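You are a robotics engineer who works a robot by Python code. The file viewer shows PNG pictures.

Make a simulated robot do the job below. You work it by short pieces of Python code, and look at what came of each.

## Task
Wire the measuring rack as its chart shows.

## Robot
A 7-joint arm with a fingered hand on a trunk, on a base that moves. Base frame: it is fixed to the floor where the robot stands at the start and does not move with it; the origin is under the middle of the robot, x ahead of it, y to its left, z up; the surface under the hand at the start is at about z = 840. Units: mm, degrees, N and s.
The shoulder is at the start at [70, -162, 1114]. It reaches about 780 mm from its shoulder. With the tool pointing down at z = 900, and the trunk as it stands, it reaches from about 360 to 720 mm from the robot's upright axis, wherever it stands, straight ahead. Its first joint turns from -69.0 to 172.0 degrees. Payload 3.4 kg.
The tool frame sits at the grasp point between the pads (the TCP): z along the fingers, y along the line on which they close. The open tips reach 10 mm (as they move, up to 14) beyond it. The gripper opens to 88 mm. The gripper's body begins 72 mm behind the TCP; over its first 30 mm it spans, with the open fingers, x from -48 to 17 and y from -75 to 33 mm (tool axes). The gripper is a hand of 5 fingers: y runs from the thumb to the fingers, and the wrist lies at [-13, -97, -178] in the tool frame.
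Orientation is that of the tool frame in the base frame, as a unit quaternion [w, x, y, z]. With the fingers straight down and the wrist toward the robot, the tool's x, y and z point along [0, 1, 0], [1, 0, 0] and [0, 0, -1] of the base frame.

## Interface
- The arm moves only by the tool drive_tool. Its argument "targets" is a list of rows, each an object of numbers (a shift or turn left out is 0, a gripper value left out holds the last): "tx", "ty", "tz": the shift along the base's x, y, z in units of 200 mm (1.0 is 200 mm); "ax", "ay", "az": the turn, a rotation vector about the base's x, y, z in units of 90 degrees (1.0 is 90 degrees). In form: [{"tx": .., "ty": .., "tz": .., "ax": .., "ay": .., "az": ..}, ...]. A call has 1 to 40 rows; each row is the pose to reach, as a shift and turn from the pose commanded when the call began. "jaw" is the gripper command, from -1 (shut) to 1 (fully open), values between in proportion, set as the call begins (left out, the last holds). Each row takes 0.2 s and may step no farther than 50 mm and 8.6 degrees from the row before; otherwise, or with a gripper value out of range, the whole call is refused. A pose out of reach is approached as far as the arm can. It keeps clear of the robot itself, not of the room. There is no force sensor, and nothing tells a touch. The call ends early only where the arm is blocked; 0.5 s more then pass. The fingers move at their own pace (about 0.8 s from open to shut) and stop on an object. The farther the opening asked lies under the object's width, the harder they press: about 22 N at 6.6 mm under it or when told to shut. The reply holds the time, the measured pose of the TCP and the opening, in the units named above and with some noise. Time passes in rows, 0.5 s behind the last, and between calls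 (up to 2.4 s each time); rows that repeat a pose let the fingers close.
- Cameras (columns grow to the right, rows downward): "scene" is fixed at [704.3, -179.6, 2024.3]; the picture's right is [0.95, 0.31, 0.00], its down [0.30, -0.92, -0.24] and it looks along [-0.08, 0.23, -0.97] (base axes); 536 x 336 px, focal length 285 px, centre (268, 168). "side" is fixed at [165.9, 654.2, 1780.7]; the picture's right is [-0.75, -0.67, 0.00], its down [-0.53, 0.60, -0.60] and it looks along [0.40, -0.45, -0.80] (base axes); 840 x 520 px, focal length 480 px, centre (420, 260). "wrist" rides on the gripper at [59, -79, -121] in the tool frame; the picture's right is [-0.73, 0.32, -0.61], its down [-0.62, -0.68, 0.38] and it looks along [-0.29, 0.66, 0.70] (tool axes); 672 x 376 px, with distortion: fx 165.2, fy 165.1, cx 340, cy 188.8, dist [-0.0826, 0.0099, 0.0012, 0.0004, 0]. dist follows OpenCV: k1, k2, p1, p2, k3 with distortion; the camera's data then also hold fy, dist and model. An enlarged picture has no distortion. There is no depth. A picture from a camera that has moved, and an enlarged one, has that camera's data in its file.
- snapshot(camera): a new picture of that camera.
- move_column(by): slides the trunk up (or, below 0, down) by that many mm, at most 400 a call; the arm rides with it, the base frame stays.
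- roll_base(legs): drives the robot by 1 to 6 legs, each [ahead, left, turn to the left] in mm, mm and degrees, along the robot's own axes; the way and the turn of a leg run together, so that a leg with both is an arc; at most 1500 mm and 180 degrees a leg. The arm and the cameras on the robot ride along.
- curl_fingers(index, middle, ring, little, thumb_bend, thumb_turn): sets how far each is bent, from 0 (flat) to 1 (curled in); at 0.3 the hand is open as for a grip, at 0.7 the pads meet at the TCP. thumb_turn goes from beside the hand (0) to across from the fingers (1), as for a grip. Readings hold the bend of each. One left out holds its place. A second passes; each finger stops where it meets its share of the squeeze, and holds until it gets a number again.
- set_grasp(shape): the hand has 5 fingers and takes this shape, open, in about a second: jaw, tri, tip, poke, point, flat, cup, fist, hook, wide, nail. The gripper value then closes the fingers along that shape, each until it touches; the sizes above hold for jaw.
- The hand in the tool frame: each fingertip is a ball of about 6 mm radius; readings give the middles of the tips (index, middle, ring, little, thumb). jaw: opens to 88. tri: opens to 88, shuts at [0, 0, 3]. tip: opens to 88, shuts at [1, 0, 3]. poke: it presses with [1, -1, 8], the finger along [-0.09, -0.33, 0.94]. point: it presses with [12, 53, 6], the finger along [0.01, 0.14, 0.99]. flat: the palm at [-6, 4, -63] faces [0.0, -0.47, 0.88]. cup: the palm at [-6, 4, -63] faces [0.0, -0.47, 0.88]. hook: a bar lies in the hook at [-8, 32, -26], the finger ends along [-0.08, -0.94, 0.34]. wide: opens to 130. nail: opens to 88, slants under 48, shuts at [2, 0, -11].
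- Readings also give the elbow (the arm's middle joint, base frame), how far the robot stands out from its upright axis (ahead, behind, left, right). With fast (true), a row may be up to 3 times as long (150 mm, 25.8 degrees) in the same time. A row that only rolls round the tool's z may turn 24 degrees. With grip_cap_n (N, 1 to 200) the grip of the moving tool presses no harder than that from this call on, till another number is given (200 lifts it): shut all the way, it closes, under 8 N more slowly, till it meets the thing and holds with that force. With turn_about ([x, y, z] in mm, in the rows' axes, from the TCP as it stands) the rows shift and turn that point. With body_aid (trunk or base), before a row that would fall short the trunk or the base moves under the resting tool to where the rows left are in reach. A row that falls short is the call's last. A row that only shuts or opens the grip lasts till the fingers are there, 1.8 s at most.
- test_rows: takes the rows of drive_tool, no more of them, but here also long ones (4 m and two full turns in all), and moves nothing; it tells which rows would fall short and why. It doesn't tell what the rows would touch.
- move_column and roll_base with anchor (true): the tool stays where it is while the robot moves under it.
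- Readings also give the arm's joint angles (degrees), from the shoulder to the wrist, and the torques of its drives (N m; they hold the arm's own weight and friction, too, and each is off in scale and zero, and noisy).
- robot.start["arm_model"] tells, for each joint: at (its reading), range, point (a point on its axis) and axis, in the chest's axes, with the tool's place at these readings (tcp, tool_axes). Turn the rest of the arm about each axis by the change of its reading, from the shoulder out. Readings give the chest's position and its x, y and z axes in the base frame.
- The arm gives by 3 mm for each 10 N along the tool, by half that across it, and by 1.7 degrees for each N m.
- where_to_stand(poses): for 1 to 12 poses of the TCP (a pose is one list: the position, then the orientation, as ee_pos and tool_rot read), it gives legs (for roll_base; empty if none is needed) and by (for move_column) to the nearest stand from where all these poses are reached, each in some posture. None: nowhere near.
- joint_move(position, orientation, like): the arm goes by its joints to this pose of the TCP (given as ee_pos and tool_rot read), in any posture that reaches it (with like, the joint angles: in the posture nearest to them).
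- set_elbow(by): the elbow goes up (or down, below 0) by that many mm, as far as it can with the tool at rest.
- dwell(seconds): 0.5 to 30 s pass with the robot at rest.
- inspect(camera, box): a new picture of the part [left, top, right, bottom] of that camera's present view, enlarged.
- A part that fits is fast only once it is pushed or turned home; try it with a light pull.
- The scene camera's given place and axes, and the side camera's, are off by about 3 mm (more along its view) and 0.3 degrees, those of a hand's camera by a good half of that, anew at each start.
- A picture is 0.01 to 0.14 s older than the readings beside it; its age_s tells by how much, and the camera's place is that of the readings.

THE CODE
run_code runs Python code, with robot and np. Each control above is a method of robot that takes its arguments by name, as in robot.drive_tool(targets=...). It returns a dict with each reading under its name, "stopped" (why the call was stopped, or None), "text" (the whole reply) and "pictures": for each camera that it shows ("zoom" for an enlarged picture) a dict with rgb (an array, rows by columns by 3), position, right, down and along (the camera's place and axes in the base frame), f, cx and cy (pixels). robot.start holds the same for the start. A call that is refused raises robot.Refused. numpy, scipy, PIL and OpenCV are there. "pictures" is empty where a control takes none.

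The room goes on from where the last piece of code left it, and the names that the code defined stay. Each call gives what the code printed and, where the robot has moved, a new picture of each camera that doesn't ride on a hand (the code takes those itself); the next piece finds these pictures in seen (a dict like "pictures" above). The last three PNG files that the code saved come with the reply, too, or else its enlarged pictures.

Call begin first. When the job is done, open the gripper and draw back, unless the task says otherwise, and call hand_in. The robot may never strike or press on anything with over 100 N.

Request:
begin()

```text
The code runs in /workdir/runs/start0.
t: 0.0
ee_pos: [456.7, 3.8, 1232.4]
tool_rot: [-0.002, 0.707, 0.708, 0.001]
grip_width: 87.6
shape: jaw
bend: [0.3, 0.3, 0.3, 0.3, 0.3, 0.97]
fingertips: [[4.9, 49.5, 2.5], [-9.7, 49.9, 3.1], [-22.6, 50.4, -0.1], [-36.3, 47.9, -15.8], [0.1, -50.1, 1.2]]
joint angles: [147.0, 19.2, -106.2, 91.0, 108.9, -80.8, 67.6]
joint torques: [10.74, 1.02, 3.46, -2.53, -0.55, 0.15, 0.06]
elbow: [240.8, -237.3, 1364.8]
trunk travel left (down, up): [-600.0, 340.0]
robot x, y, heading: [0.8, 1.2, 0.1]
stands out: [521.0, 261.0, 261.0, 306.0]
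chest position: [0.1, -2.3, 1115.0]
chest axes: [[1.0, 0.0, -0.0006], [0.0, 1.0, 0.001], [0.0006, -0.001, 1.0]]
at 0 s; pictures: scene, side
```

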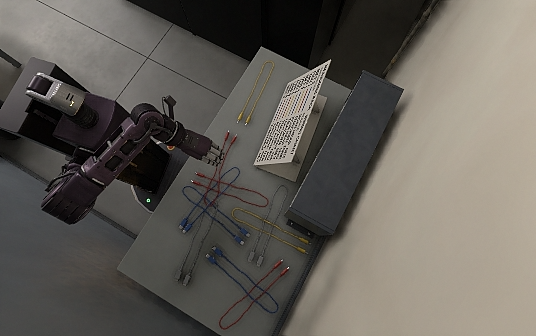

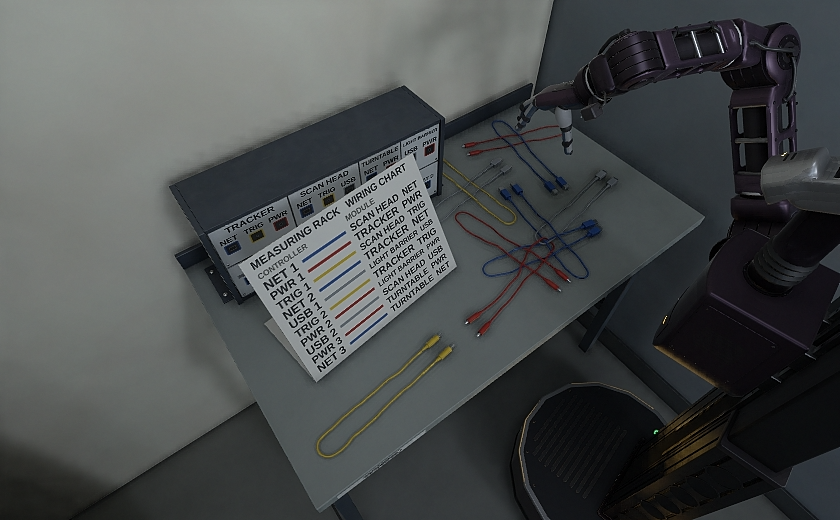

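```python
import json, time
print(robot.start.keys())
print(robot.start['arm_model'])
from PIL import Image
def save(p,name):
    Image.fromarray(np.asarray(p['rgb']).astype(np.uint8)).save(name)
r=robot.inspect(camera='side',box=[230,140,470,390]); save(r['pictures']['zoom'],'a.png'); print(r['text']); print({k:v for k,v in r['pictures']['zoom'].items() if k!='rgb'}, r['pictures']['zoom']['rgb'].shape)
r=robot.inspect(camera='side',box=[170,80,470,310]); save(r['pictures']['zoom'],'b.png')
r=robot.snapshot(camera='wrist'); save(r['pictures']['wrist'],'c.png'); print({k:v for k,v in r['pictures']['wrist'].items() if k!='rgb'})
```

```text
dict_keys(['stopped', 'text', 't', 'ee_pos', 'tool_rot', 'grip_width', 'shape', 'bend', 'fingertips', 'joint angles', 'joint torques', 'elbow', 'trunk travel left (down, up)', 'robot x, y, heading', 'stands out', 'chest position', 'chest axes', 'pictures', 'arm_model'])
{'at': [147.0, 19.19, -106.22, 90.98, 108.94, -80.78, 67.55], 'range': [[-66.0, 170.0], [-23.0, 147.0], [-147.0, 147.0], [2.0, 144.0], [-164.0, 164.0], [-81.0, 81.0], [-172.0, 172.0]], 'point': [[69.4, -94.0, 0.1], [69.4, -160.5, 0.2], [117.0, -190.9, 73.7], [239.7, -235.9, 248.3], [287.8, -168.6, 279.2], [358.3, -6.6, 296.6], [391.4, -6.7, 252.7]], 'axis': [[0.0, -1.0, 0.001], [0.8389, -0.0006, -0.5442], [0.514, -0.3278, 0.7927], [-0.7556, 0.2644, 0.5993], [0.3972, 0.9124, 0.0982], [0.7379, -0.3812, 0.557], [0.6022, -0.0007, -0.7983]], 'slides': [False, False, False, False, False, False, False], 'tcp': [455.3, 5.8, 118.8], 'tool_axes': [[-0.0001, 1.0, -0.001], [1.0, 0.0001, 0.0005], [0.0005, -0.001, -1.0]]}
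2.08 times; it has an f, cx and cy of its own
{'position': array([ 165.9,  654.2, 1780.7]), 'right': array([-0.7467, -0.6652,  0.    ]), 'down': array([-0.5335,  0.5989, -0.5972]), 'along': array([ 0.3972, -0.4459, -0.8021]), 'f': 998.9, 'cx': 565.6, 'cy': 249.6, 'age_s': 0.048} (520, 840, 3)
{'position': array([ 378. ,   61.9, 1352.7]), 'right': array([ 0.3236, -0.7272,  0.6054]), 'down': array([-0.6801, -0.6236, -0.3855]), 'along': array([ 0.6578, -0.2869, -0.6964]), 'f': 165.2, 'cx': 340.0, 'cy': 188.8, 'fy': 165.1, 'dist': array([-0.0826,  0.0099,  0.0012,  0.0004,  0.    ]), 'model': 'radial', 'age_s': 0.024}
at 0 s; pictures: a.png, b.png, c.png
```

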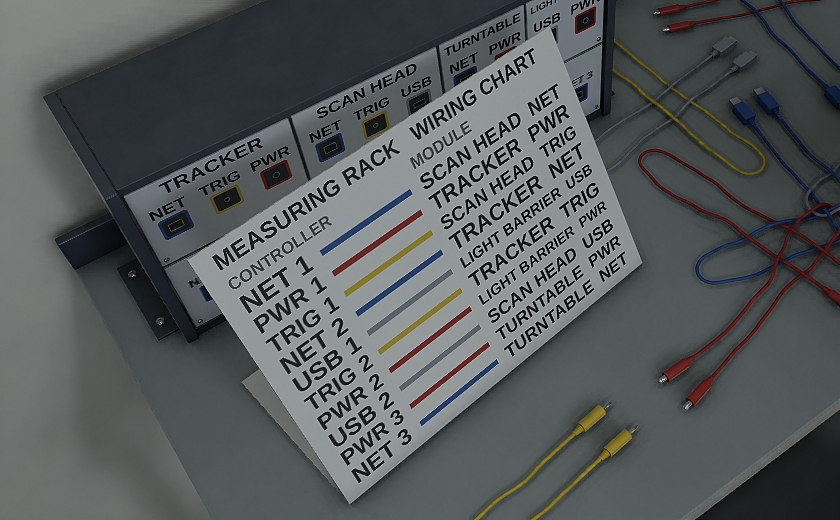

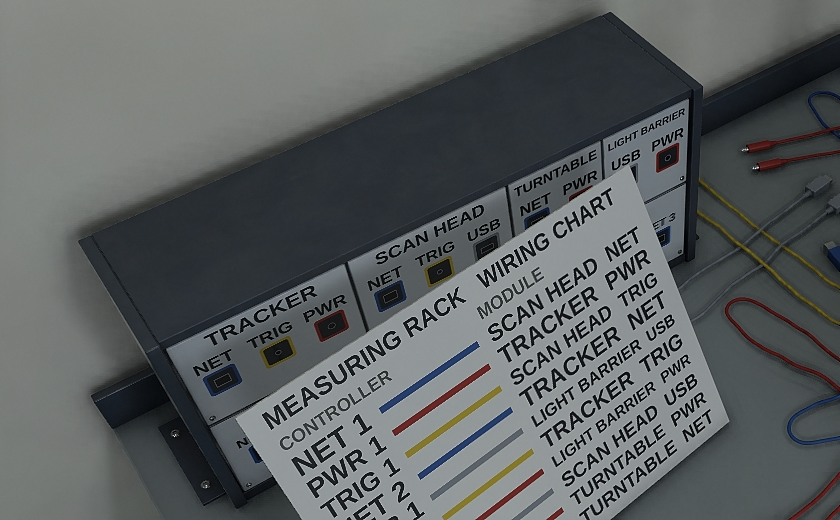

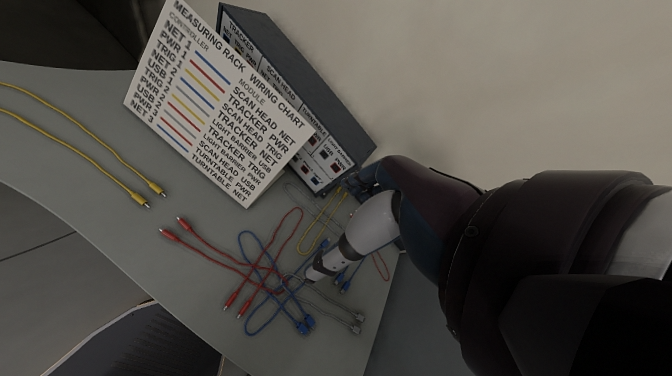

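```python
r=robot.inspect(camera='scene',box=[160,140,340,336]); save(r['pictures']['zoom'],'a.png'); print(r['text']); print({k:v for k,v in r['pictures']['zoom'].items() if k!='rgb'}, r['pictures']['zoom']['rgb'].shape)
r=robot.inspect(camera='scene',box=[220,40,420,240]); save(r['pictures']['zoom'],'b.png')
r=robot.inspect(camera='side',box=[430,100,640,350]); save(r['pictures']['zoom'],'c.png')
```

```text
1.71 times; it has an f, cx and cy of its own
{'position': array([ 704.3, -179.6, 2024.3]), 'right': array([0.9502, 0.3116, 0.    ]), 'down': array([ 0.3021, -0.9214, -0.2444]), 'along': array([-0.0761,  0.2322, -0.9697]), 'f': 487.8, 'cx': 298.9, 'cy': 48.0, 'age_s': 0.044} (336, 536, 3)
at 0 s; pictures: a.png, b.png, c.png
```

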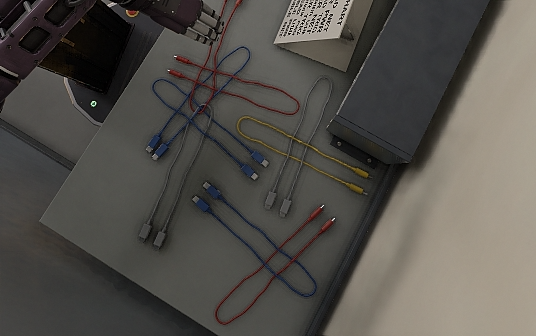

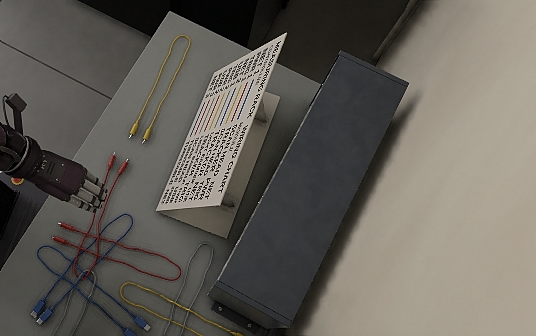

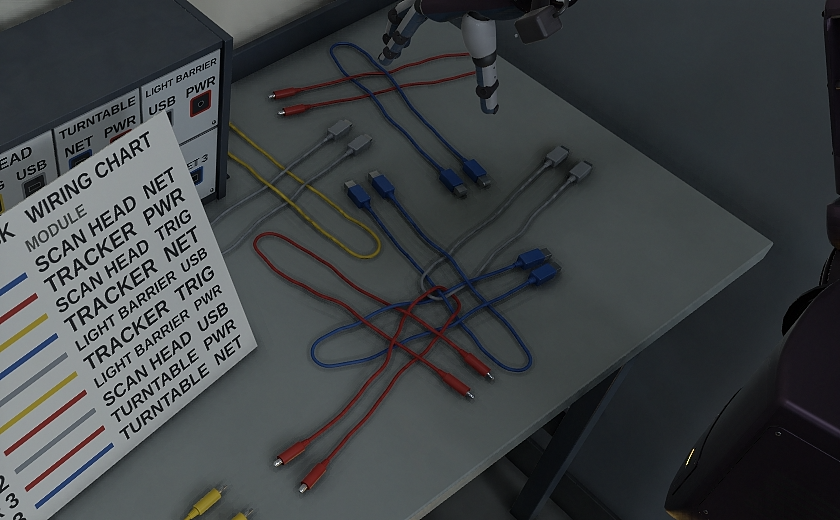

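```python
import cv2
from scipy.spatial.transform import Rotation as Rot
def camR(p): return np.array([p['right'],p['down'],p['along']],float)
def ray(p,u,v):
    if 'dist' in p:
        K=np.array([[p['f'],0,p['cx']],[0,p.get('fy',p['f']),p['cy']],[0,0,1.]])
        xy=cv2.undistortPointsIter(np.array([[[u,v]]],float),K,np.array(p['dist'],float),None,None,(cv2.TERM_CRITERIA_COUNT|cv2.TERM_CRITERIA_EPS,100,1e-9))[0,0]
        d=np.array([xy[0],xy[1],1])
    else: d=np.array([(u-p['cx'])/p['f'],(v-p['cy'])/p['f'],1])
    d=camR(p).T@d
    return np.array(p['position'],float),d/np.linalg.norm(d)
def hitz(p,u,v,z):
    o,d=ray(p,u,v); return o+d*(z-o[2])/d[2]
def hitplane(p,u,v,p0,n):
    o,d=ray(p,u,v); return o+d*np.dot(np.array(p0)-o,n)/np.dot(d,n)
def proj(p,P):
    P=np.asarray(P,float); c=(P-np.array(p['position']))@camR(p).T
    x=c[...,0]/c[...,2]; y=c[...,1]/c[...,2]
    if 'dist' in p:
        k1,k2,p1,p2,k3=p['dist']; r2=x*x+y*y; s=1+k1*r2+k2*r2*r2+k3*r2**3
        x,y=x*s+2*p1*x*y+p2*(r2+2*x*x), y*s+p1*(r2+2*y*y)+2*p2*x*y
    return np.stack([p['f']*x+p['cx'],p.get('fy',p['f'])*y+p['cy']],-1)
def tri(obs):
    A=np.zeros((3,3));b=np.zeros(3);R=[]
    for p,u,v in obs:
        o,d=ray(p,u,v); M=np.eye(3)-np.outer(d,d); A+=M;b+=M@o;R.append((o,M))
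    X=np.linalg.solve(A,b)
    return X,[round(float(np.linalg.norm(M@(X-o))),2) for o,M in R]
def warp(p,O,U,V,w,h):
    # image whose pixel (i,j) is O+i*U+j*V
    ii,jj=np.meshgrid(np.arange(w),np.arange(h))
    P=np.array(O,float)+ii[...,None]*np.array(U,float)+jj[...,None]*np.array(V,float)
    uv=proj(p,P).astype(np.float32)
    dep=(P-np.array(p['position']))@np.array(p['along'])
    uv[dep<1]=-100
    return cv2.remap(np.asarray(p['rgb']).astype(np.uint8),uv[...,0],uv[...,1],cv2.INTER_CUBIC)
def zoom(cam,box): return robot.inspect(camera=cam,box=[int(b) for b in box])['pictures']['zoom']
def mosaic(cam,O,U,V,w,h,tile=None):
    base=robot.snapshot(camera=cam)['pictures'][cam]
    H,W=base['rgb'].shape[:2]
    ii,jj=np.meshgrid(np.arange(w),np.arange(h))
    P=np.array(O,float)+ii[...,None]*np.array(U,float)+jj[...,None]*np.array(V,float)
    uv=proj(base,P)
    k=tile or 4
    tw,th=W/k,H/k
    out=np.zeros((h,w,3),np.uint8)
    ins=(uv[...,0]>=0)&(uv[...,0]<W)&(uv[...,1]>=0)&(uv[...,1]<H)
    u0,v0=uv[ins].min(0);u1,v1=uv[ins].max(0)
    sw,sh=tw*0.9,th*0.9
    for a in np.arange(u0,u1,sw):
        for b in np.arange(v0,v1,sh):
            m=ins&(uv[...,0]>=a)&(uv[...,0]<a+sw)&(uv[...,1]>=b)&(uv[...,1]<b+sh)
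            if not m.any(): continue
            l=min(max(a-0.05*tw,0),W-tw);t=min(max(b-0.05*th,0),H-th)
            z=zoom(cam,[l,t,l+tw,t+th])
            im=warp(z,O,U,V,w,h); out[m]=im[m]
    return out
def grid(im,O,s,step=50):
    # top view: right=-y, down=-x
    im=im.copy();h,w=im.shape[:2]
    for x in range(int(O[0]//step*step),int(O[0]-h*s),-step):
        j=int((O[0]-x)/s); cv2.line(im,(0,j),(12,j),(255,255,0),1); cv2.putText(im,str(x),(14,j+4),0,0.4,(255,255,0),1)
        for y in range(int(O[1]//step*step),int(O[1]-w*s),-step):
            i=int((O[1]-y)/s); cv2.drawMarker(im,(i,j),(255,255,0),cv2.MARKER_CROSS,5,1)
    for y in range(int(O[1]//step*step),int(O[1]-w*s),-step):
        i=int((O[1]-y)/s); cv2.putText(im,str(y),(i-14,12),0,0.4,(255,255,0),1)
    return im
def gain(im,g=1.6): return np.clip(im.astype(float)*g,0,255).astype(np.uint8)
def sv(im,name): Image.fromarray(im).save(name)
O=[1100,700,843]
t0=time.time()
m=mosaic('scene',O,[0,-1,0],[-1,0,0],1400,950,tile=5); sv(grid(gain(m),O,1),'a.png')
m=mosaic('side',O,[0,-1,0],[-1,0,0],1400,950,tile=4); sv(grid(gain(m),O,1),'b.png')
print(time.time()-t0)
```

```text
84.02025771141052
at 0 s; pictures: a.png, b.png
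```

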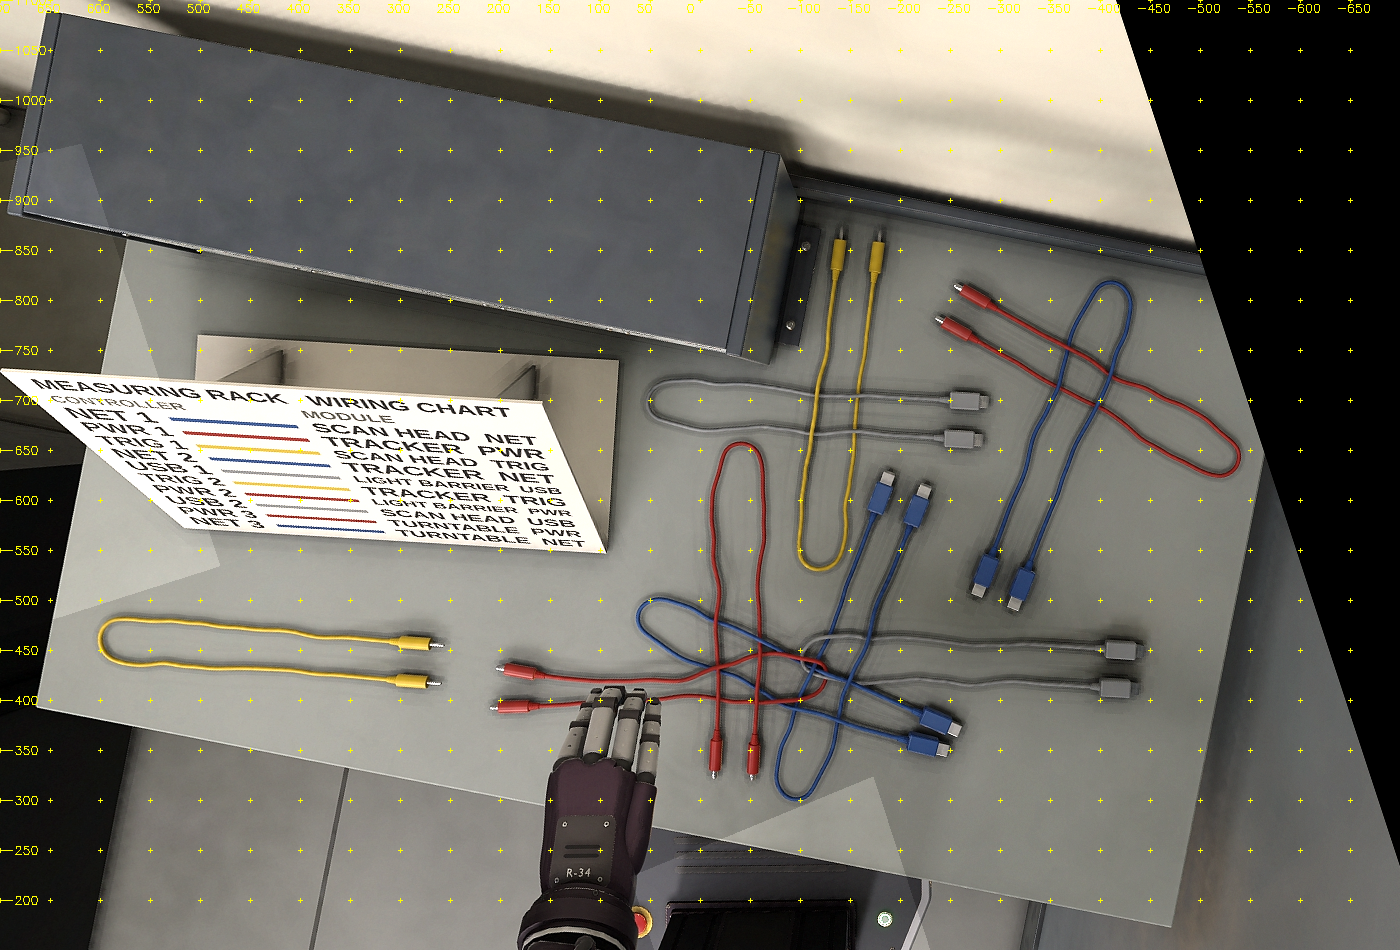

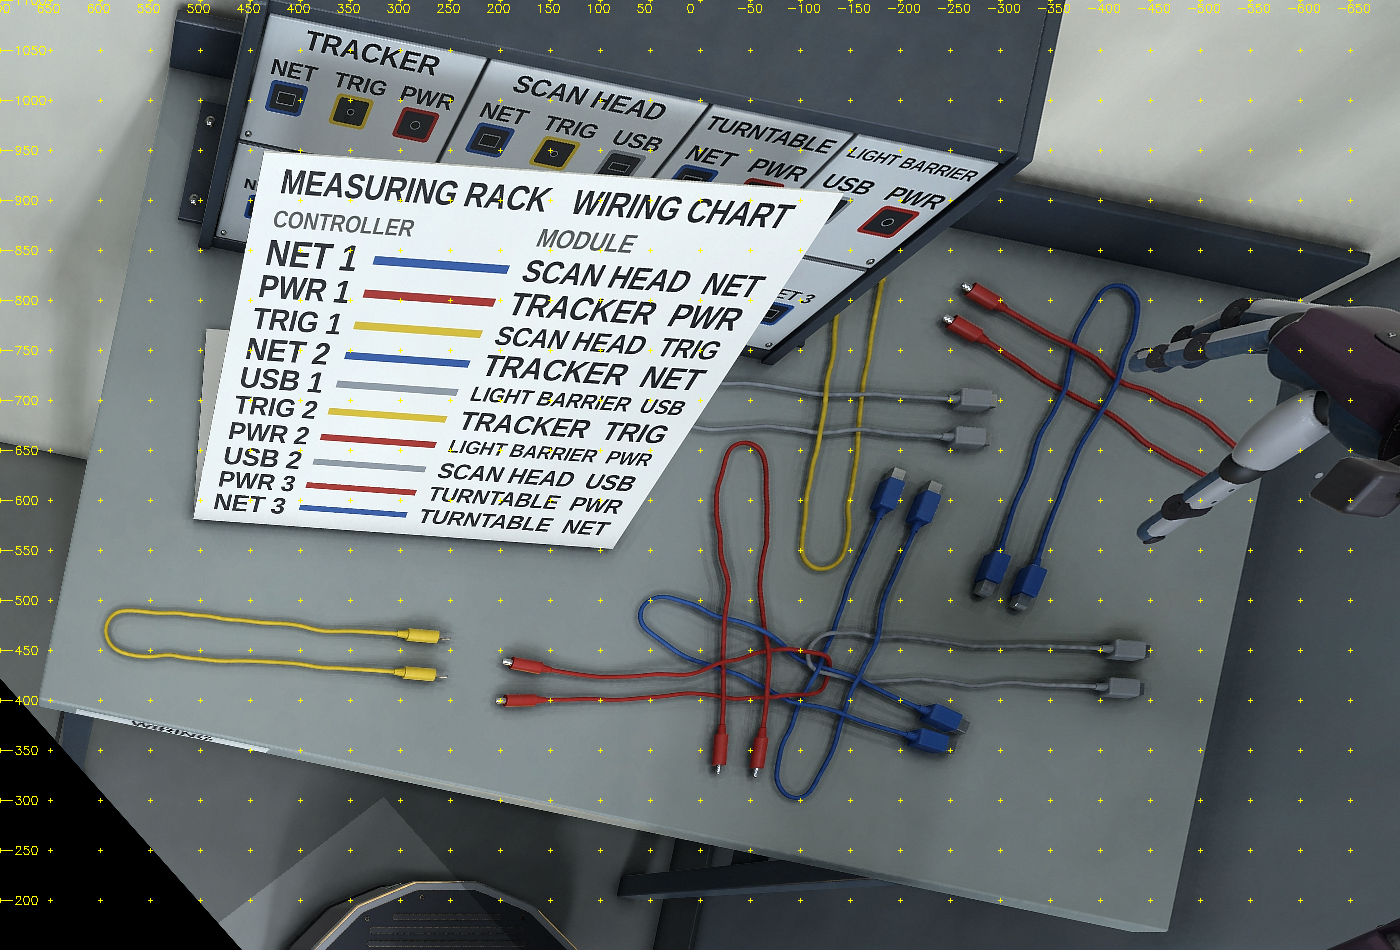

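```python
z1=zoom('scene',[240,50,350,190]); sv(cv2.resize(gain(z1['rgb'],1.3),None,fx=2,fy=2,interpolation=cv2.INTER_CUBIC),'a.png')
z2=zoom('side',[330,400,480,510]); sv(gain(z2['rgb']),'b.png')
z3=zoom('wrist',[110,0,390,220]); sv(cv2.resize(gain(z3['rgb']),None,fx=1.5,fy=1.5,interpolation=cv2.INTER_CUBIC),'c.png')
S=robot.start['pictures']
for n,(a,b) in dict(chartTL=((331,60),(238,264)),chartTR=((292.5,162),(412,153)),chartBR=((254,165),(457,266)),chartBL=((289,84),(317,381)),rackTL=((362,70),(200,236)),rackTR=((289,207),(444,117)),rackTLb=((404,89),(169,186)),rackTRb=((334,232),(403,85))).items():
    X,e=tri([(S['scene'],*a),(S['side'],*b)]); print(n,X.round(1),e)
```

```text
chartTL [ 725.   497.6 1112.3] [0.47, 0.47]
chartTR [ 701.1   83.3 1107. ] [3.16, 3.16]
chartBR [549.7  93.8 852.2] [2.23, 2.23]
chartBL [579.  506.8 853.6] [1.61, 1.61]
rackTL [ 844.   503.  1097.4] [0.33, 0.33]
rackTR [ 734.7  -62.3 1099.3] [2.75, 2.75]
rackTLb [1004.5  472.1 1098.5] [2.24, 2.24]
rackTRb [ 893.   -93.9 1097. ] [3.97, 3.97]
at 0 s; pictures: a.png, b.png, c.png
```

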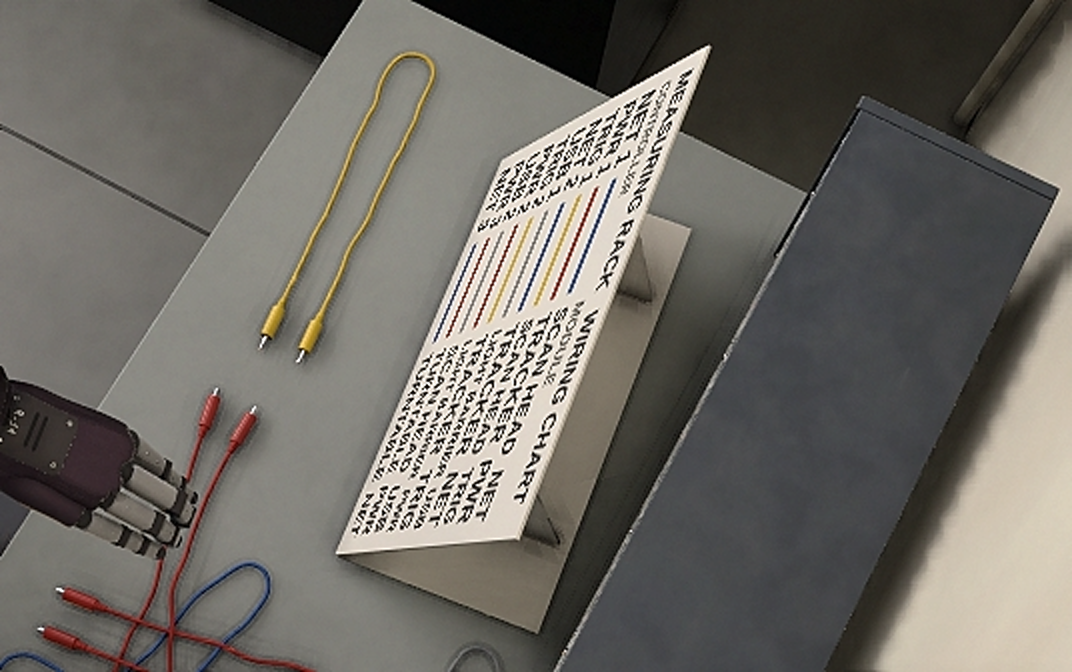

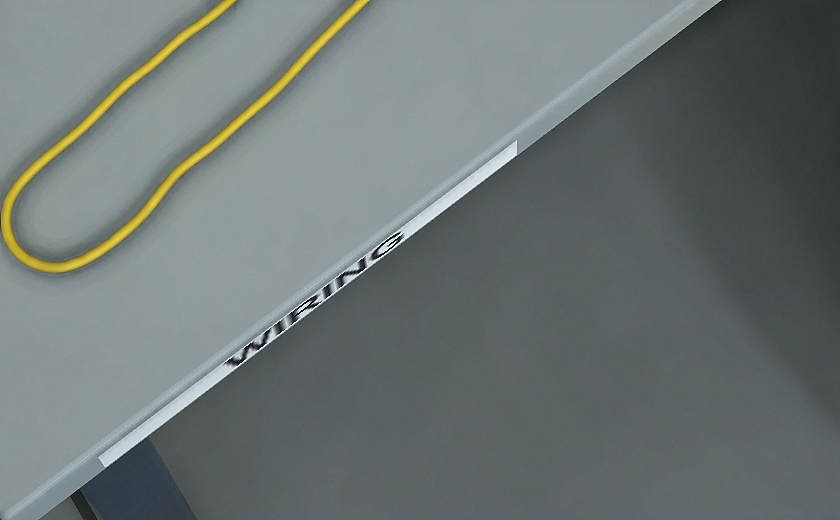

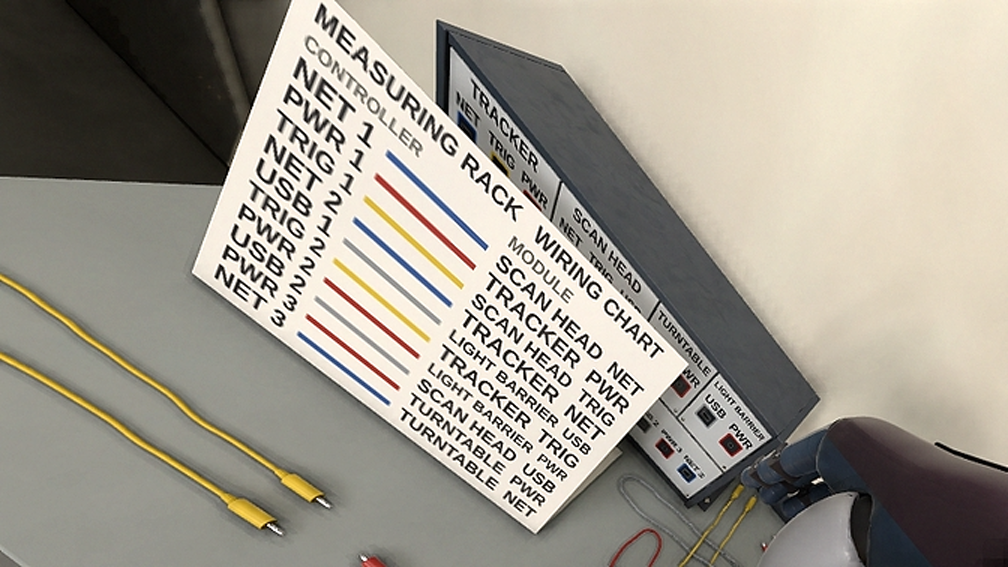

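```python
def show(r,keys=('stopped','t','ee_pos','tool_rot','grip_width')):
    print({k:(np.round(r[k],3).tolist() if isinstance(r[k],(list,np.ndarray)) else r[k]) for k in keys})
ims=[]
for sh in ['tip','tri','nail']:
    r=robot.set_grasp(shape=sh); print(sh); show(r,('grip_width','bend','fingertips'))
    for j in [-0.3,-0.65]:
        r=robot.drive_tool(targets=[{}]*3,jaw=j); show(r,('ee_pos','grip_width','bend','fingertips'))
    print(r['pictures'].keys())
    a=zoom('wrist',[240,130,460,320])['rgb']; b=zoom('side',[500,70,640,170])['rgb']
    ims.append(np.hstack([gain(a),gain(cv2.resize(b,(607,376)))]))
sv(np.vstack(ims),'a.png')
print(r['text'])
```

```text
tip
{'grip_width': 88.1, 'bend': [0.31, 0.9, 0.92, 0.92, 0.33, 0.97], 'fingertips': [[-0.4, 49.6, 2.4], [-7.9, -3.5, -34.2], [-20.6, -6.2, -42.7], [-30.5, -7.3, -46.9], [0.1, -50.1, 1.2]]}
{'ee_pos': [456.4, 5.0, 1232.4], 'grip_width': 31.5, 'bend': [0.56, 0.93, 0.95, 0.96, 0.56, 1.0], 'fingertips': [[0.7, 20.9, 3.6], [-7.4, -3.0, -38.8], [-21.4, -6.7, -46.6], [-31.0, -7.1, -51.3], [-0.4, -22.5, 1.9]]}
{'ee_pos': [456.5, 5.0, 1232.4], 'grip_width': 15.7, 'bend': [0.63, 0.93, 0.95, 0.96, 0.63, 1.0], 'fingertips': [[-0.2, 11.9, 2.3], [-7.0, -2.9, -39.8], [-21.3, -6.0, -47.4], [-31.0, -7.1, -51.3], [-0.9, -14.0, 1.8]]}
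dict_keys([])
Traceback (most recent call last):
  File "code5", line 10, in <module>
    ims.append(np.hstack([gain(a),gain(cv2.resize(b,(607,376)))]))
               ~~~~~~~~~^^^^^^^^^^^^^^^^^^^^^^^^^^^^^^^^^^^^^^^^^
ValueError: all the input array dimensions except for the concatenation axis must match exactly, but along dimension 0, the array at index 0 has size 378 and the array at index 1 has size 376
at 5 s; pictures: scene, side, 052_zoom.png, 053_zoom.png
```

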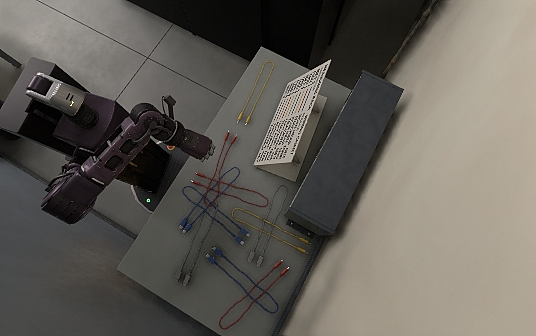

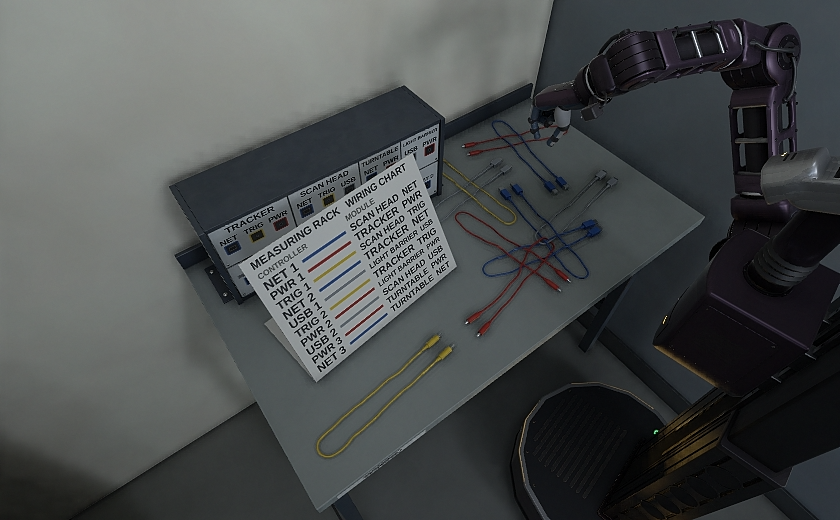

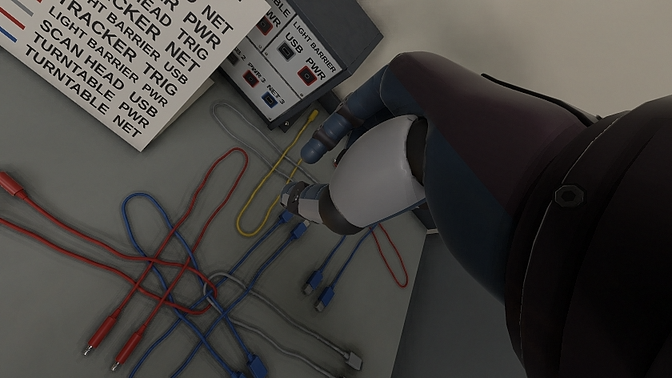

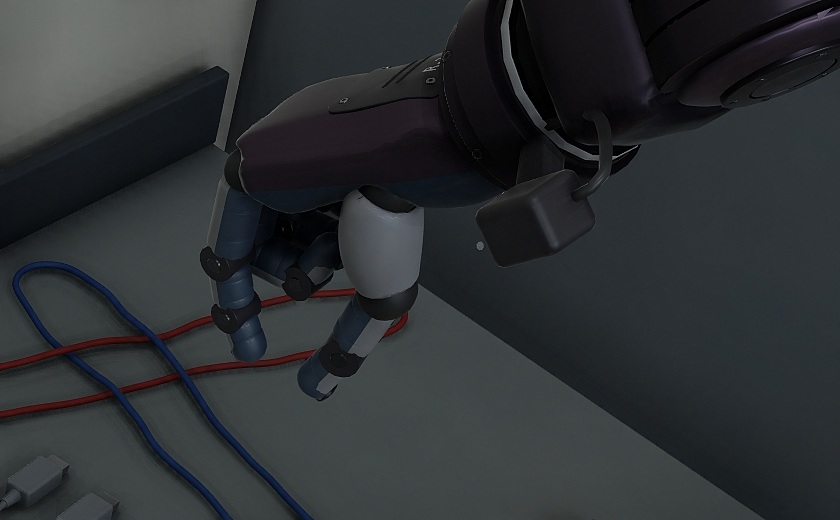

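```python
def tile(ims,h=376,cols=2):
    ims=[cv2.resize(i,(int(round(i.shape[1]*h/i.shape[0])),h),interpolation=cv2.INTER_AREA if i.shape[0]>h else cv2.INTER_CUBIC) for i in ims]
    rows=[np.hstack(ims[i:i+cols]) for i in range(0,len(ims),cols)]
    W=max(r.shape[1] for r in rows)
    return np.vstack([np.pad(r,((0,0),(0,W-r.shape[1]),(0,0))) for r in rows])
ims=[]
for sh in ['nail','tri']:
    r=robot.set_grasp(shape=sh); print(sh); show(r,('grip_width','bend','fingertips'))
    for j in [-0.3,-0.65]:
        r=robot.drive_tool(targets=[{}]*3,jaw=j); show(r,('ee_pos','grip_width','bend','fingertips'))
    a=zoom('wrist',[240,130,460,320])['rgb']; b=zoom('side',[500,70,640,170])['rgb']
    ims+=[gain(a),gain(b,2)]
sv(tile(ims),'a.png')
print(r['text'])
L=[robot.dwell(seconds=0.5) for i in range(6)]
for k in ['ee_pos','tool_rot','joint angles','joint torques','chest position','robot x, y, heading']: print(k,np.round(np.std([l[k] for l in L],0),4))
```

```text
nail
{'grip_width': 87.5, 'bend': [0.31, 0.93, 0.95, 0.96, 0.33, 0.98], 'fingertips': [[0.1, 49.4, 2.5], [-7.0, -2.9, -39.8], [-21.3, -6.0, -47.4], [-31.0, -7.1, -51.3], [-0.1, -50.1, 1.0]]}
{'ee_pos': [456.5, 5.0, 1232.4], 'grip_width': 30.7, 'bend': [0.66, 0.93, 0.95, 0.96, 0.47, 1.0], 'fingertips': [[0.7, 20.9, -9.6], [-8.5, -2.4, -39.7], [-21.3, -6.0, -47.4], [-31.0, -7.1, -51.3], [1.8, -22.2, -12.1]]}
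{'ee_pos': [456.5, 5.0, 1232.4], 'grip_width': 15.2, 'bend': [0.72, 0.93, 0.95, 0.96, 0.5, 1.0], 'fingertips': [[2.9, 13.4, -10.2], [-7.8, -2.9, -39.2], [-21.9, -6.2, -45.6], [-31.3, -6.7, -51.6], [2.6, -14.6, -11.3]]}
tri
{'grip_width': 78.8, 'bend': [0.31, 0.37, 0.95, 0.96, 0.33, 0.97], 'fingertips': [[6.0, 48.8, 1.6], [-6.8, 41.8, 3.2], [-21.9, -6.2, -45.6], [-31.3, -6.7, -51.6], [1.3, -49.1, 1.6]]}
{'ee_pos': [456.5, 5.0, 1232.4], 'grip_width': 31.5, 'bend': [0.56, 0.57, 0.95, 0.96, 0.55, 1.0], 'fingertips': [[6.5, 21.1, 3.1], [-7.0, 21.4, 2.0], [-21.9, -6.2, -45.6], [-31.1, -6.2, -52.4], [-0.9, -22.1, 1.9]]}
{'ee_pos': [456.5, 5.0, 1232.4], 'grip_width': 16.0, 'bend': [0.63, 0.64, 0.95, 0.96, 0.63, 1.0], 'fingertips': [[7.1, 12.6, 2.8], [-7.9, 13.1, 3.2], [-20.8, -6.1, -46.8], [-30.0, -7.2, -52.7], [0.4, -14.3, 1.9]]}
t: 13.6
ee_pos: [456.5, 5.0, 1232.4]
tool_rot: [-0.002, 0.707, 0.708, 0.001]
grip_width: 16.0
shape: tri
bend: [0.63, 0.64, 0.95, 0.96, 0.63, 1.0]
fingertips: [[7.1, 12.6, 2.8], [-7.9, 13.1, 3.2], [-20.8, -6.1, -46.8], [-30.0, -7.2, -52.7], [0.4, -14.3, 1.9]]
joint angles: [147.0, 19.1, -106.1, 90.9, 109.0, -80.9, 67.7]
joint torques: [10.62, 1.24, 3.45, -2.56, -0.52, 0.13, 0.09]
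elbow: [237.8, -235.8, 1362.0]
joints allow a turn about the tool's z of: [40.0, -90.0]
trunk travel left (down, up): [-600.0, 340.0]
robot x, y, heading: [0.8, 1.2, 0.1]
stands out: [502.0, 261.0, 261.0, 305.0]
chest position: [0.1, -2.3, 1115.0]
chest axes: [[1.0, 0.0, -0.0005], [0.0, 1.0, 0.001], [0.0005, -0.001, 1.0]]
ee_pos [0. 0. 0.]
tool_rot [0. 0. 0. 0.]
joint angles [0. 0. 0. 0. 0. 0. 0.]
joint torques [0.1369 0.055  0.1177 0.0528 0.0171 0.0107 0.0111]
chest position [0. 0. 0.]
robot x, y, heading [0. 0. 0.]
at 17 s; pictures: scene, side, a.png
```

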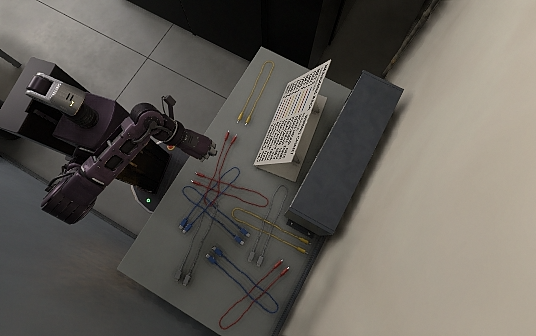

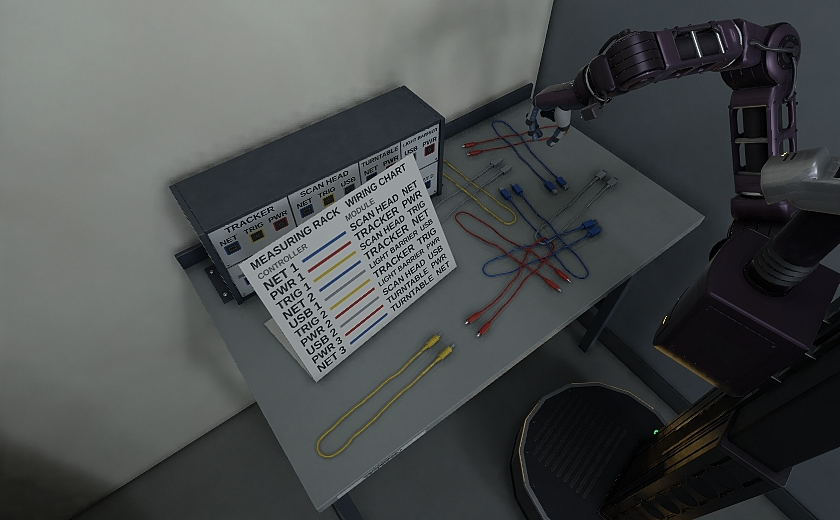

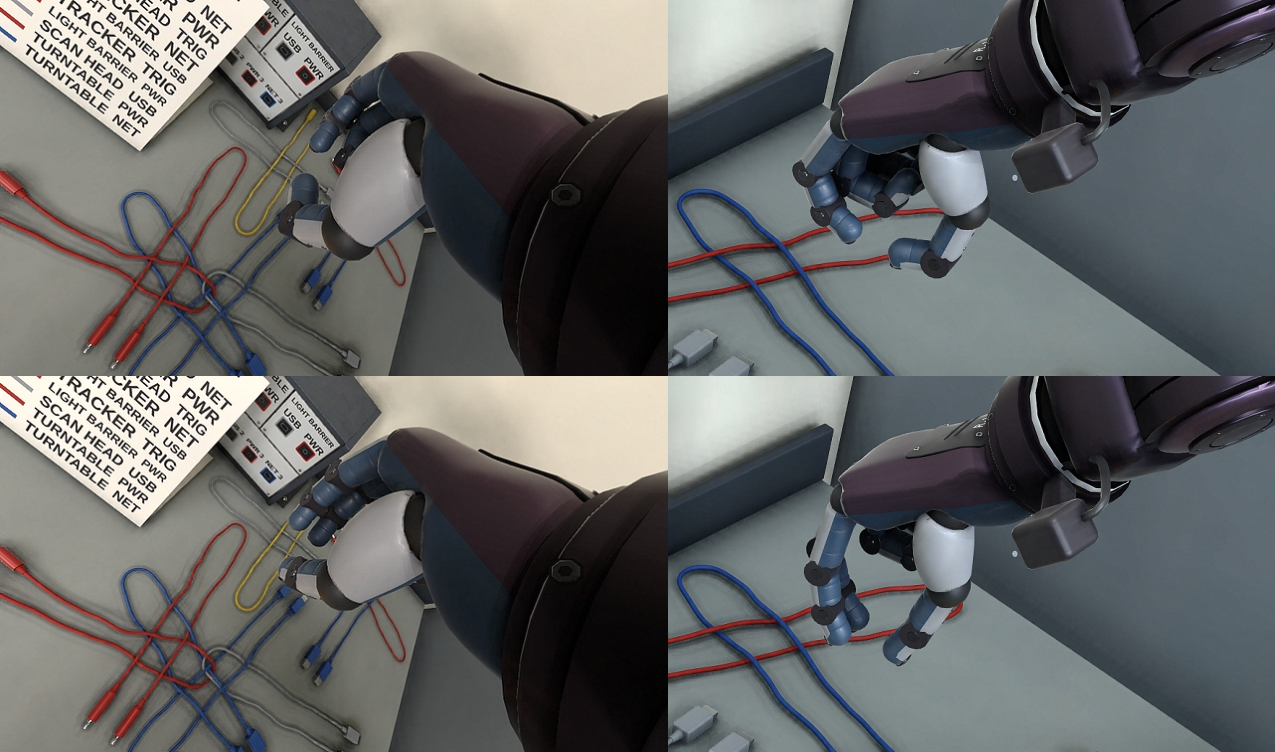

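```python
ang=np.radians(-10.94)
Nv=np.array([np.cos(ang),np.sin(ang),0]);Lv=np.array([-np.sin(ang),np.cos(ang),0]);Zv=np.array([0,0,1.])
RT=np.array([Nv,Lv,Zv]).T   # table frame -> base
def T(n,l,z): return RT@np.array([n,l,z],float)
def toT(P): return np.asarray(P,float)@RT
z1=zoom('side',[0,220,480,520]); sv(gain(z1['rgb'],2),'a.png')
z2=zoom('side',[440,20,600,140]); sv(gain(z2['rgb'],2),'b.png')
z3=zoom('side',[480,280,840,520]); sv(gain(z3['rgb'],3),'c.png')
print(toT(hitz(S['side'],60,520,0)),toT(hitz(S['side'],255,400,0)))
```

```text
[ 963.42584708 1460.16770652    0.        ] [945.8263661  769.75211369   0.        ]
at 17 s; pictures: a.png, b.png, c.png
```

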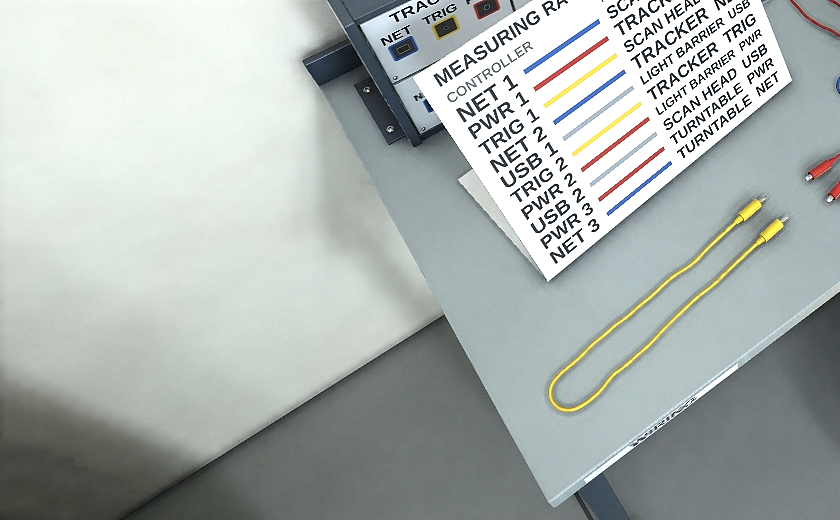

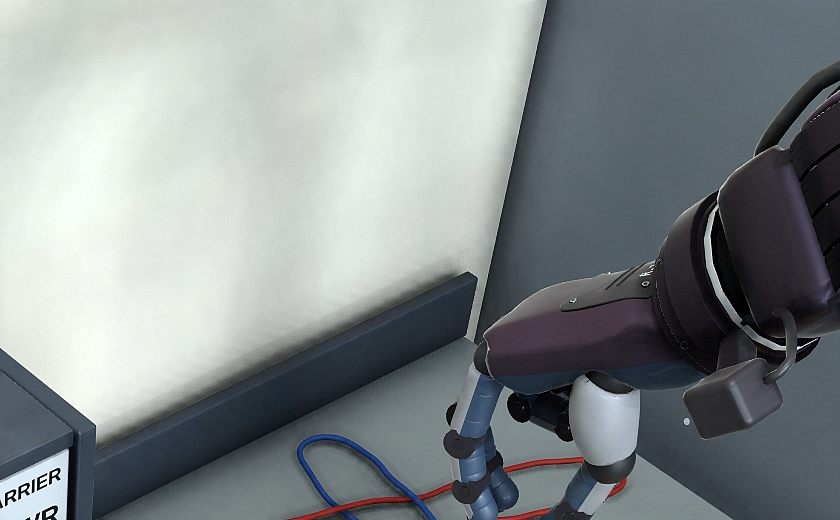

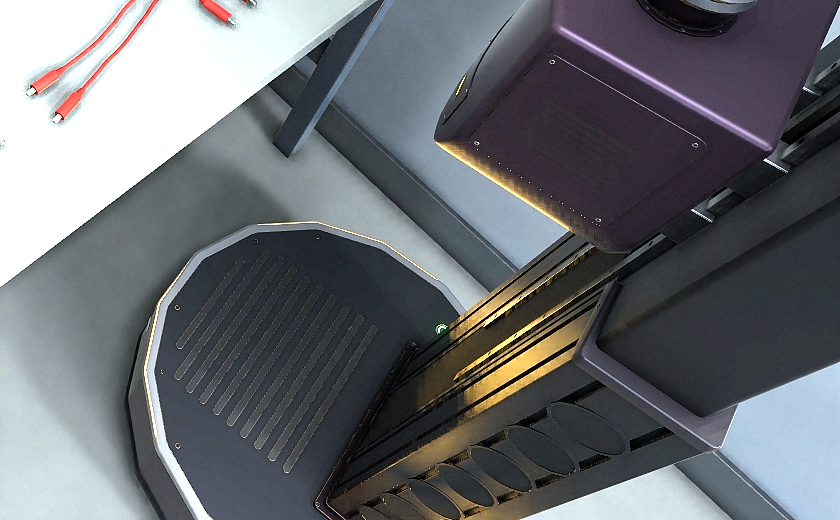

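```python
print('right wall',toT(hitz(z3,330,160,0)).round(),toT(hitz(z3,480,288,0)).round(), 'leg',toT(hitz(z3,287,157,0)).round())
print('corner',toT(hitplane(z2,520,130,T(950,0,0),Nv)).round())
AM=robot.start['arm_model']
JP=np.array(AM['point']);JA=np.array(AM['axis']);JA=JA/np.linalg.norm(JA,axis=1)[:,None];J0=np.array(AM['at']);JR=np.array(AM['range'])
TCP0=np.array(AM['tcp']);TR0=np.array(AM['tool_axes']).T
TR0=Rot.from_matrix(TR0).as_matrix()
def fk(q,full=False):
    R=np.eye(3);t=np.zeros(3);pts=[];axs=[]
    for i in range(7):
        pts.append(R@JP[i]+t);axs.append(R@JA[i])
        Ri=Rot.from_rotvec(JA[i]*np.radians(q[i]-J0[i])).as_matrix()
        t=t+R@(JP[i]-Ri@JP[i]);R=R@Ri
    if full: return R@TCP0+t,R@TR0,np.array(pts),np.array(axs)
    return R@TCP0+t,R@TR0
def q2R(q): return Rot.from_quat([q[1],q[2],q[3],q[0]]).as_matrix()
def R2q(R):
    x,y,z,w=Rot.from_matrix(R).as_quat(); return [float(w),float(x),float(y),float(z)]
def Rz(d): return Rot.from_euler('z',d,degrees=True).as_matrix()
def Rv(ax,d): ax=np.asarray(ax,float); return Rot.from_rotvec(ax/np.linalg.norm(ax)*np.radians(d)).as_matrix()
def rv(R): return np.degrees(Rot.from_matrix(R).as_rotvec())
SH=JP[1];WRt=TR0.T@(JP[5]-TCP0)
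print('wrist in tool',WRt,'upper',np.linalg.norm(JP[3]-JP[1]),'fore',np.linalg.norm(JP[5]-JP[3]))
def ik(p,R,q0,it=60,center=0.0):
    q=np.array(q0,float)
    for k in range(it):
        pp,RR,pts,axs=fk(q,True)
        e=np.r_[p-pp,Rot.from_matrix(R@RR.T).as_rotvec()*200]
        J=np.vstack([np.cross(axs,pp-pts).T,axs.T*200])
        Jp=J.T@np.linalg.inv(J@J.T+25*np.eye(6))
        dq=np.degrees(Jp@e)
        if center>0:
            m=np.minimum(q-JR[:,0],JR[:,1]-q); g=-np.sign(q-JR.mean(1))*np.exp(-m/15)*center
            dq=dq+(np.eye(7)-Jp@J)@g
        s=np.abs(dq).max()
        if s>15: dq*=15/s
        q=np.clip(q+dq,JR[:,0],JR[:,1])
        if s<0.02: break
    pp,RR=fk(q)
    return q,np.linalg.norm(p-pp)+np.linalg.norm(rv(R@RR.T))*3
def margin(q): return float(np.minimum(q-JR[:,0],JR[:,1]-q).min())
r=robot.dwell(seconds=0.5)
p,R=fk(r['joint angles']); C=np.array(r['chest axes']).T
print(C@p+r['chest position'],r['ee_pos'],r['tool_rot'],type(r['ee_pos']))
print(r['pictures'].keys(), r.keys())
print(robot.test_rows(targets=[{'tz':0.1}])['text'])
```

```text
right wall [ 265. -436.    0.] [ -49. -452.    0.] leg [ 318. -377.    0.]
corner [ 950. -514.  956.]
wrist in tool [ -12.56812233  -96.91233944 -177.83599401] upper 310.2271103562679 fore 262.63537461659655
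[ 454.93672873    4.10950764 1233.97316652] [456.5, 5.0, 1232.4] [-0.002, 0.707, 0.708, 0.001] <class 'list'>
dict_keys([]) dict_keys(['stopped', 'text', 't', 'ee_pos', 'tool_rot', 'grip_width', 'shape', 'bend', 'fingertips', 'joint angles', 'joint torques', 'elbow', 'trunk travel left (down, up)', 'robot x, y, heading', 'stands out', 'chest position', 'chest axes', 'pictures'])
every row is in reach
fingertips at the last pose, as now bent (base frame): [[469.0, 12.0, 1249.0], [469.0, -3.0, 1249.0], [450.0, -16.0, 1299.0], [449.0, -25.0, 1304.0], [442.0, 5.0, 1250.0]]
at 17 s; pictures: scene, side
```

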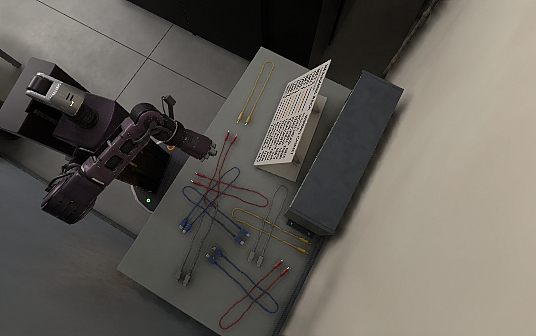

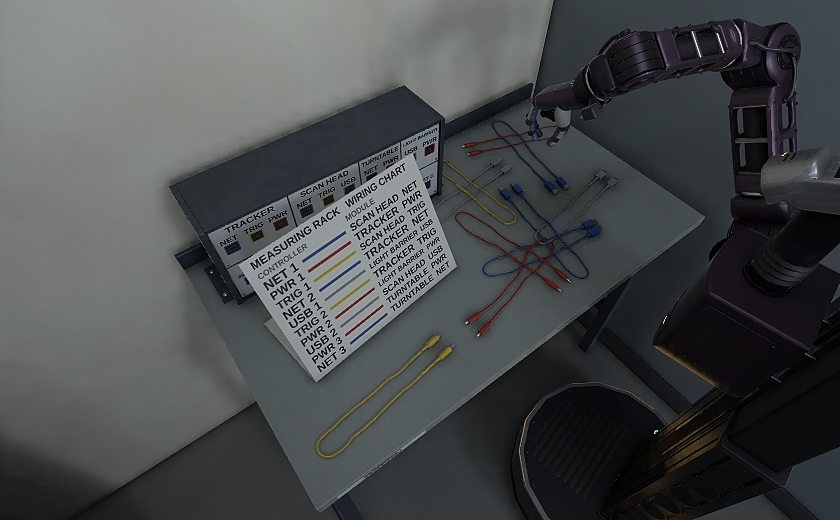

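```python
zs=zoom('scene',[0,50,200,220]); sv(cv2.resize(gain(zs['rgb'],3),None,fx=2,fy=2,interpolation=cv2.INTER_CUBIC),'a.png')
X,e=tri([(S['scene'],148,200),(z3,441,329)]); print('led',X.round(),e)
for uv in [(325,510),(415,348),(150,350),(270,225)]: print(uv,hitz(z3,*uv,X[2]).round())
for uv in [(437,143),(615,255),(770,150),(550,30),(585,360),(720,450)]: print(uv,hitplane(z3,*uv,[0,95,0],[0,1,0]).round())
```

```text
led [ -77. -183.  260.] [2.64, 2.64]
(325, 510) [-65. 138. 260.]
(415, 348) [ -59. -132.  260.]
(150, 350) [222. 121. 260.]
(270, 225) [ 191. -155.  260.]
(437, 143) [ 113.   95. 1014.]
(615, 255) [ -28.   95. 1016.]
(770, 150) [ -30.   95. 1195.]
(550, 30) [ 106.   95. 1191.]
(585, 360) [-81.  95. 867.]
(720, 450) [-188.   95.  871.]
at 17 s; pictures: a.png
```

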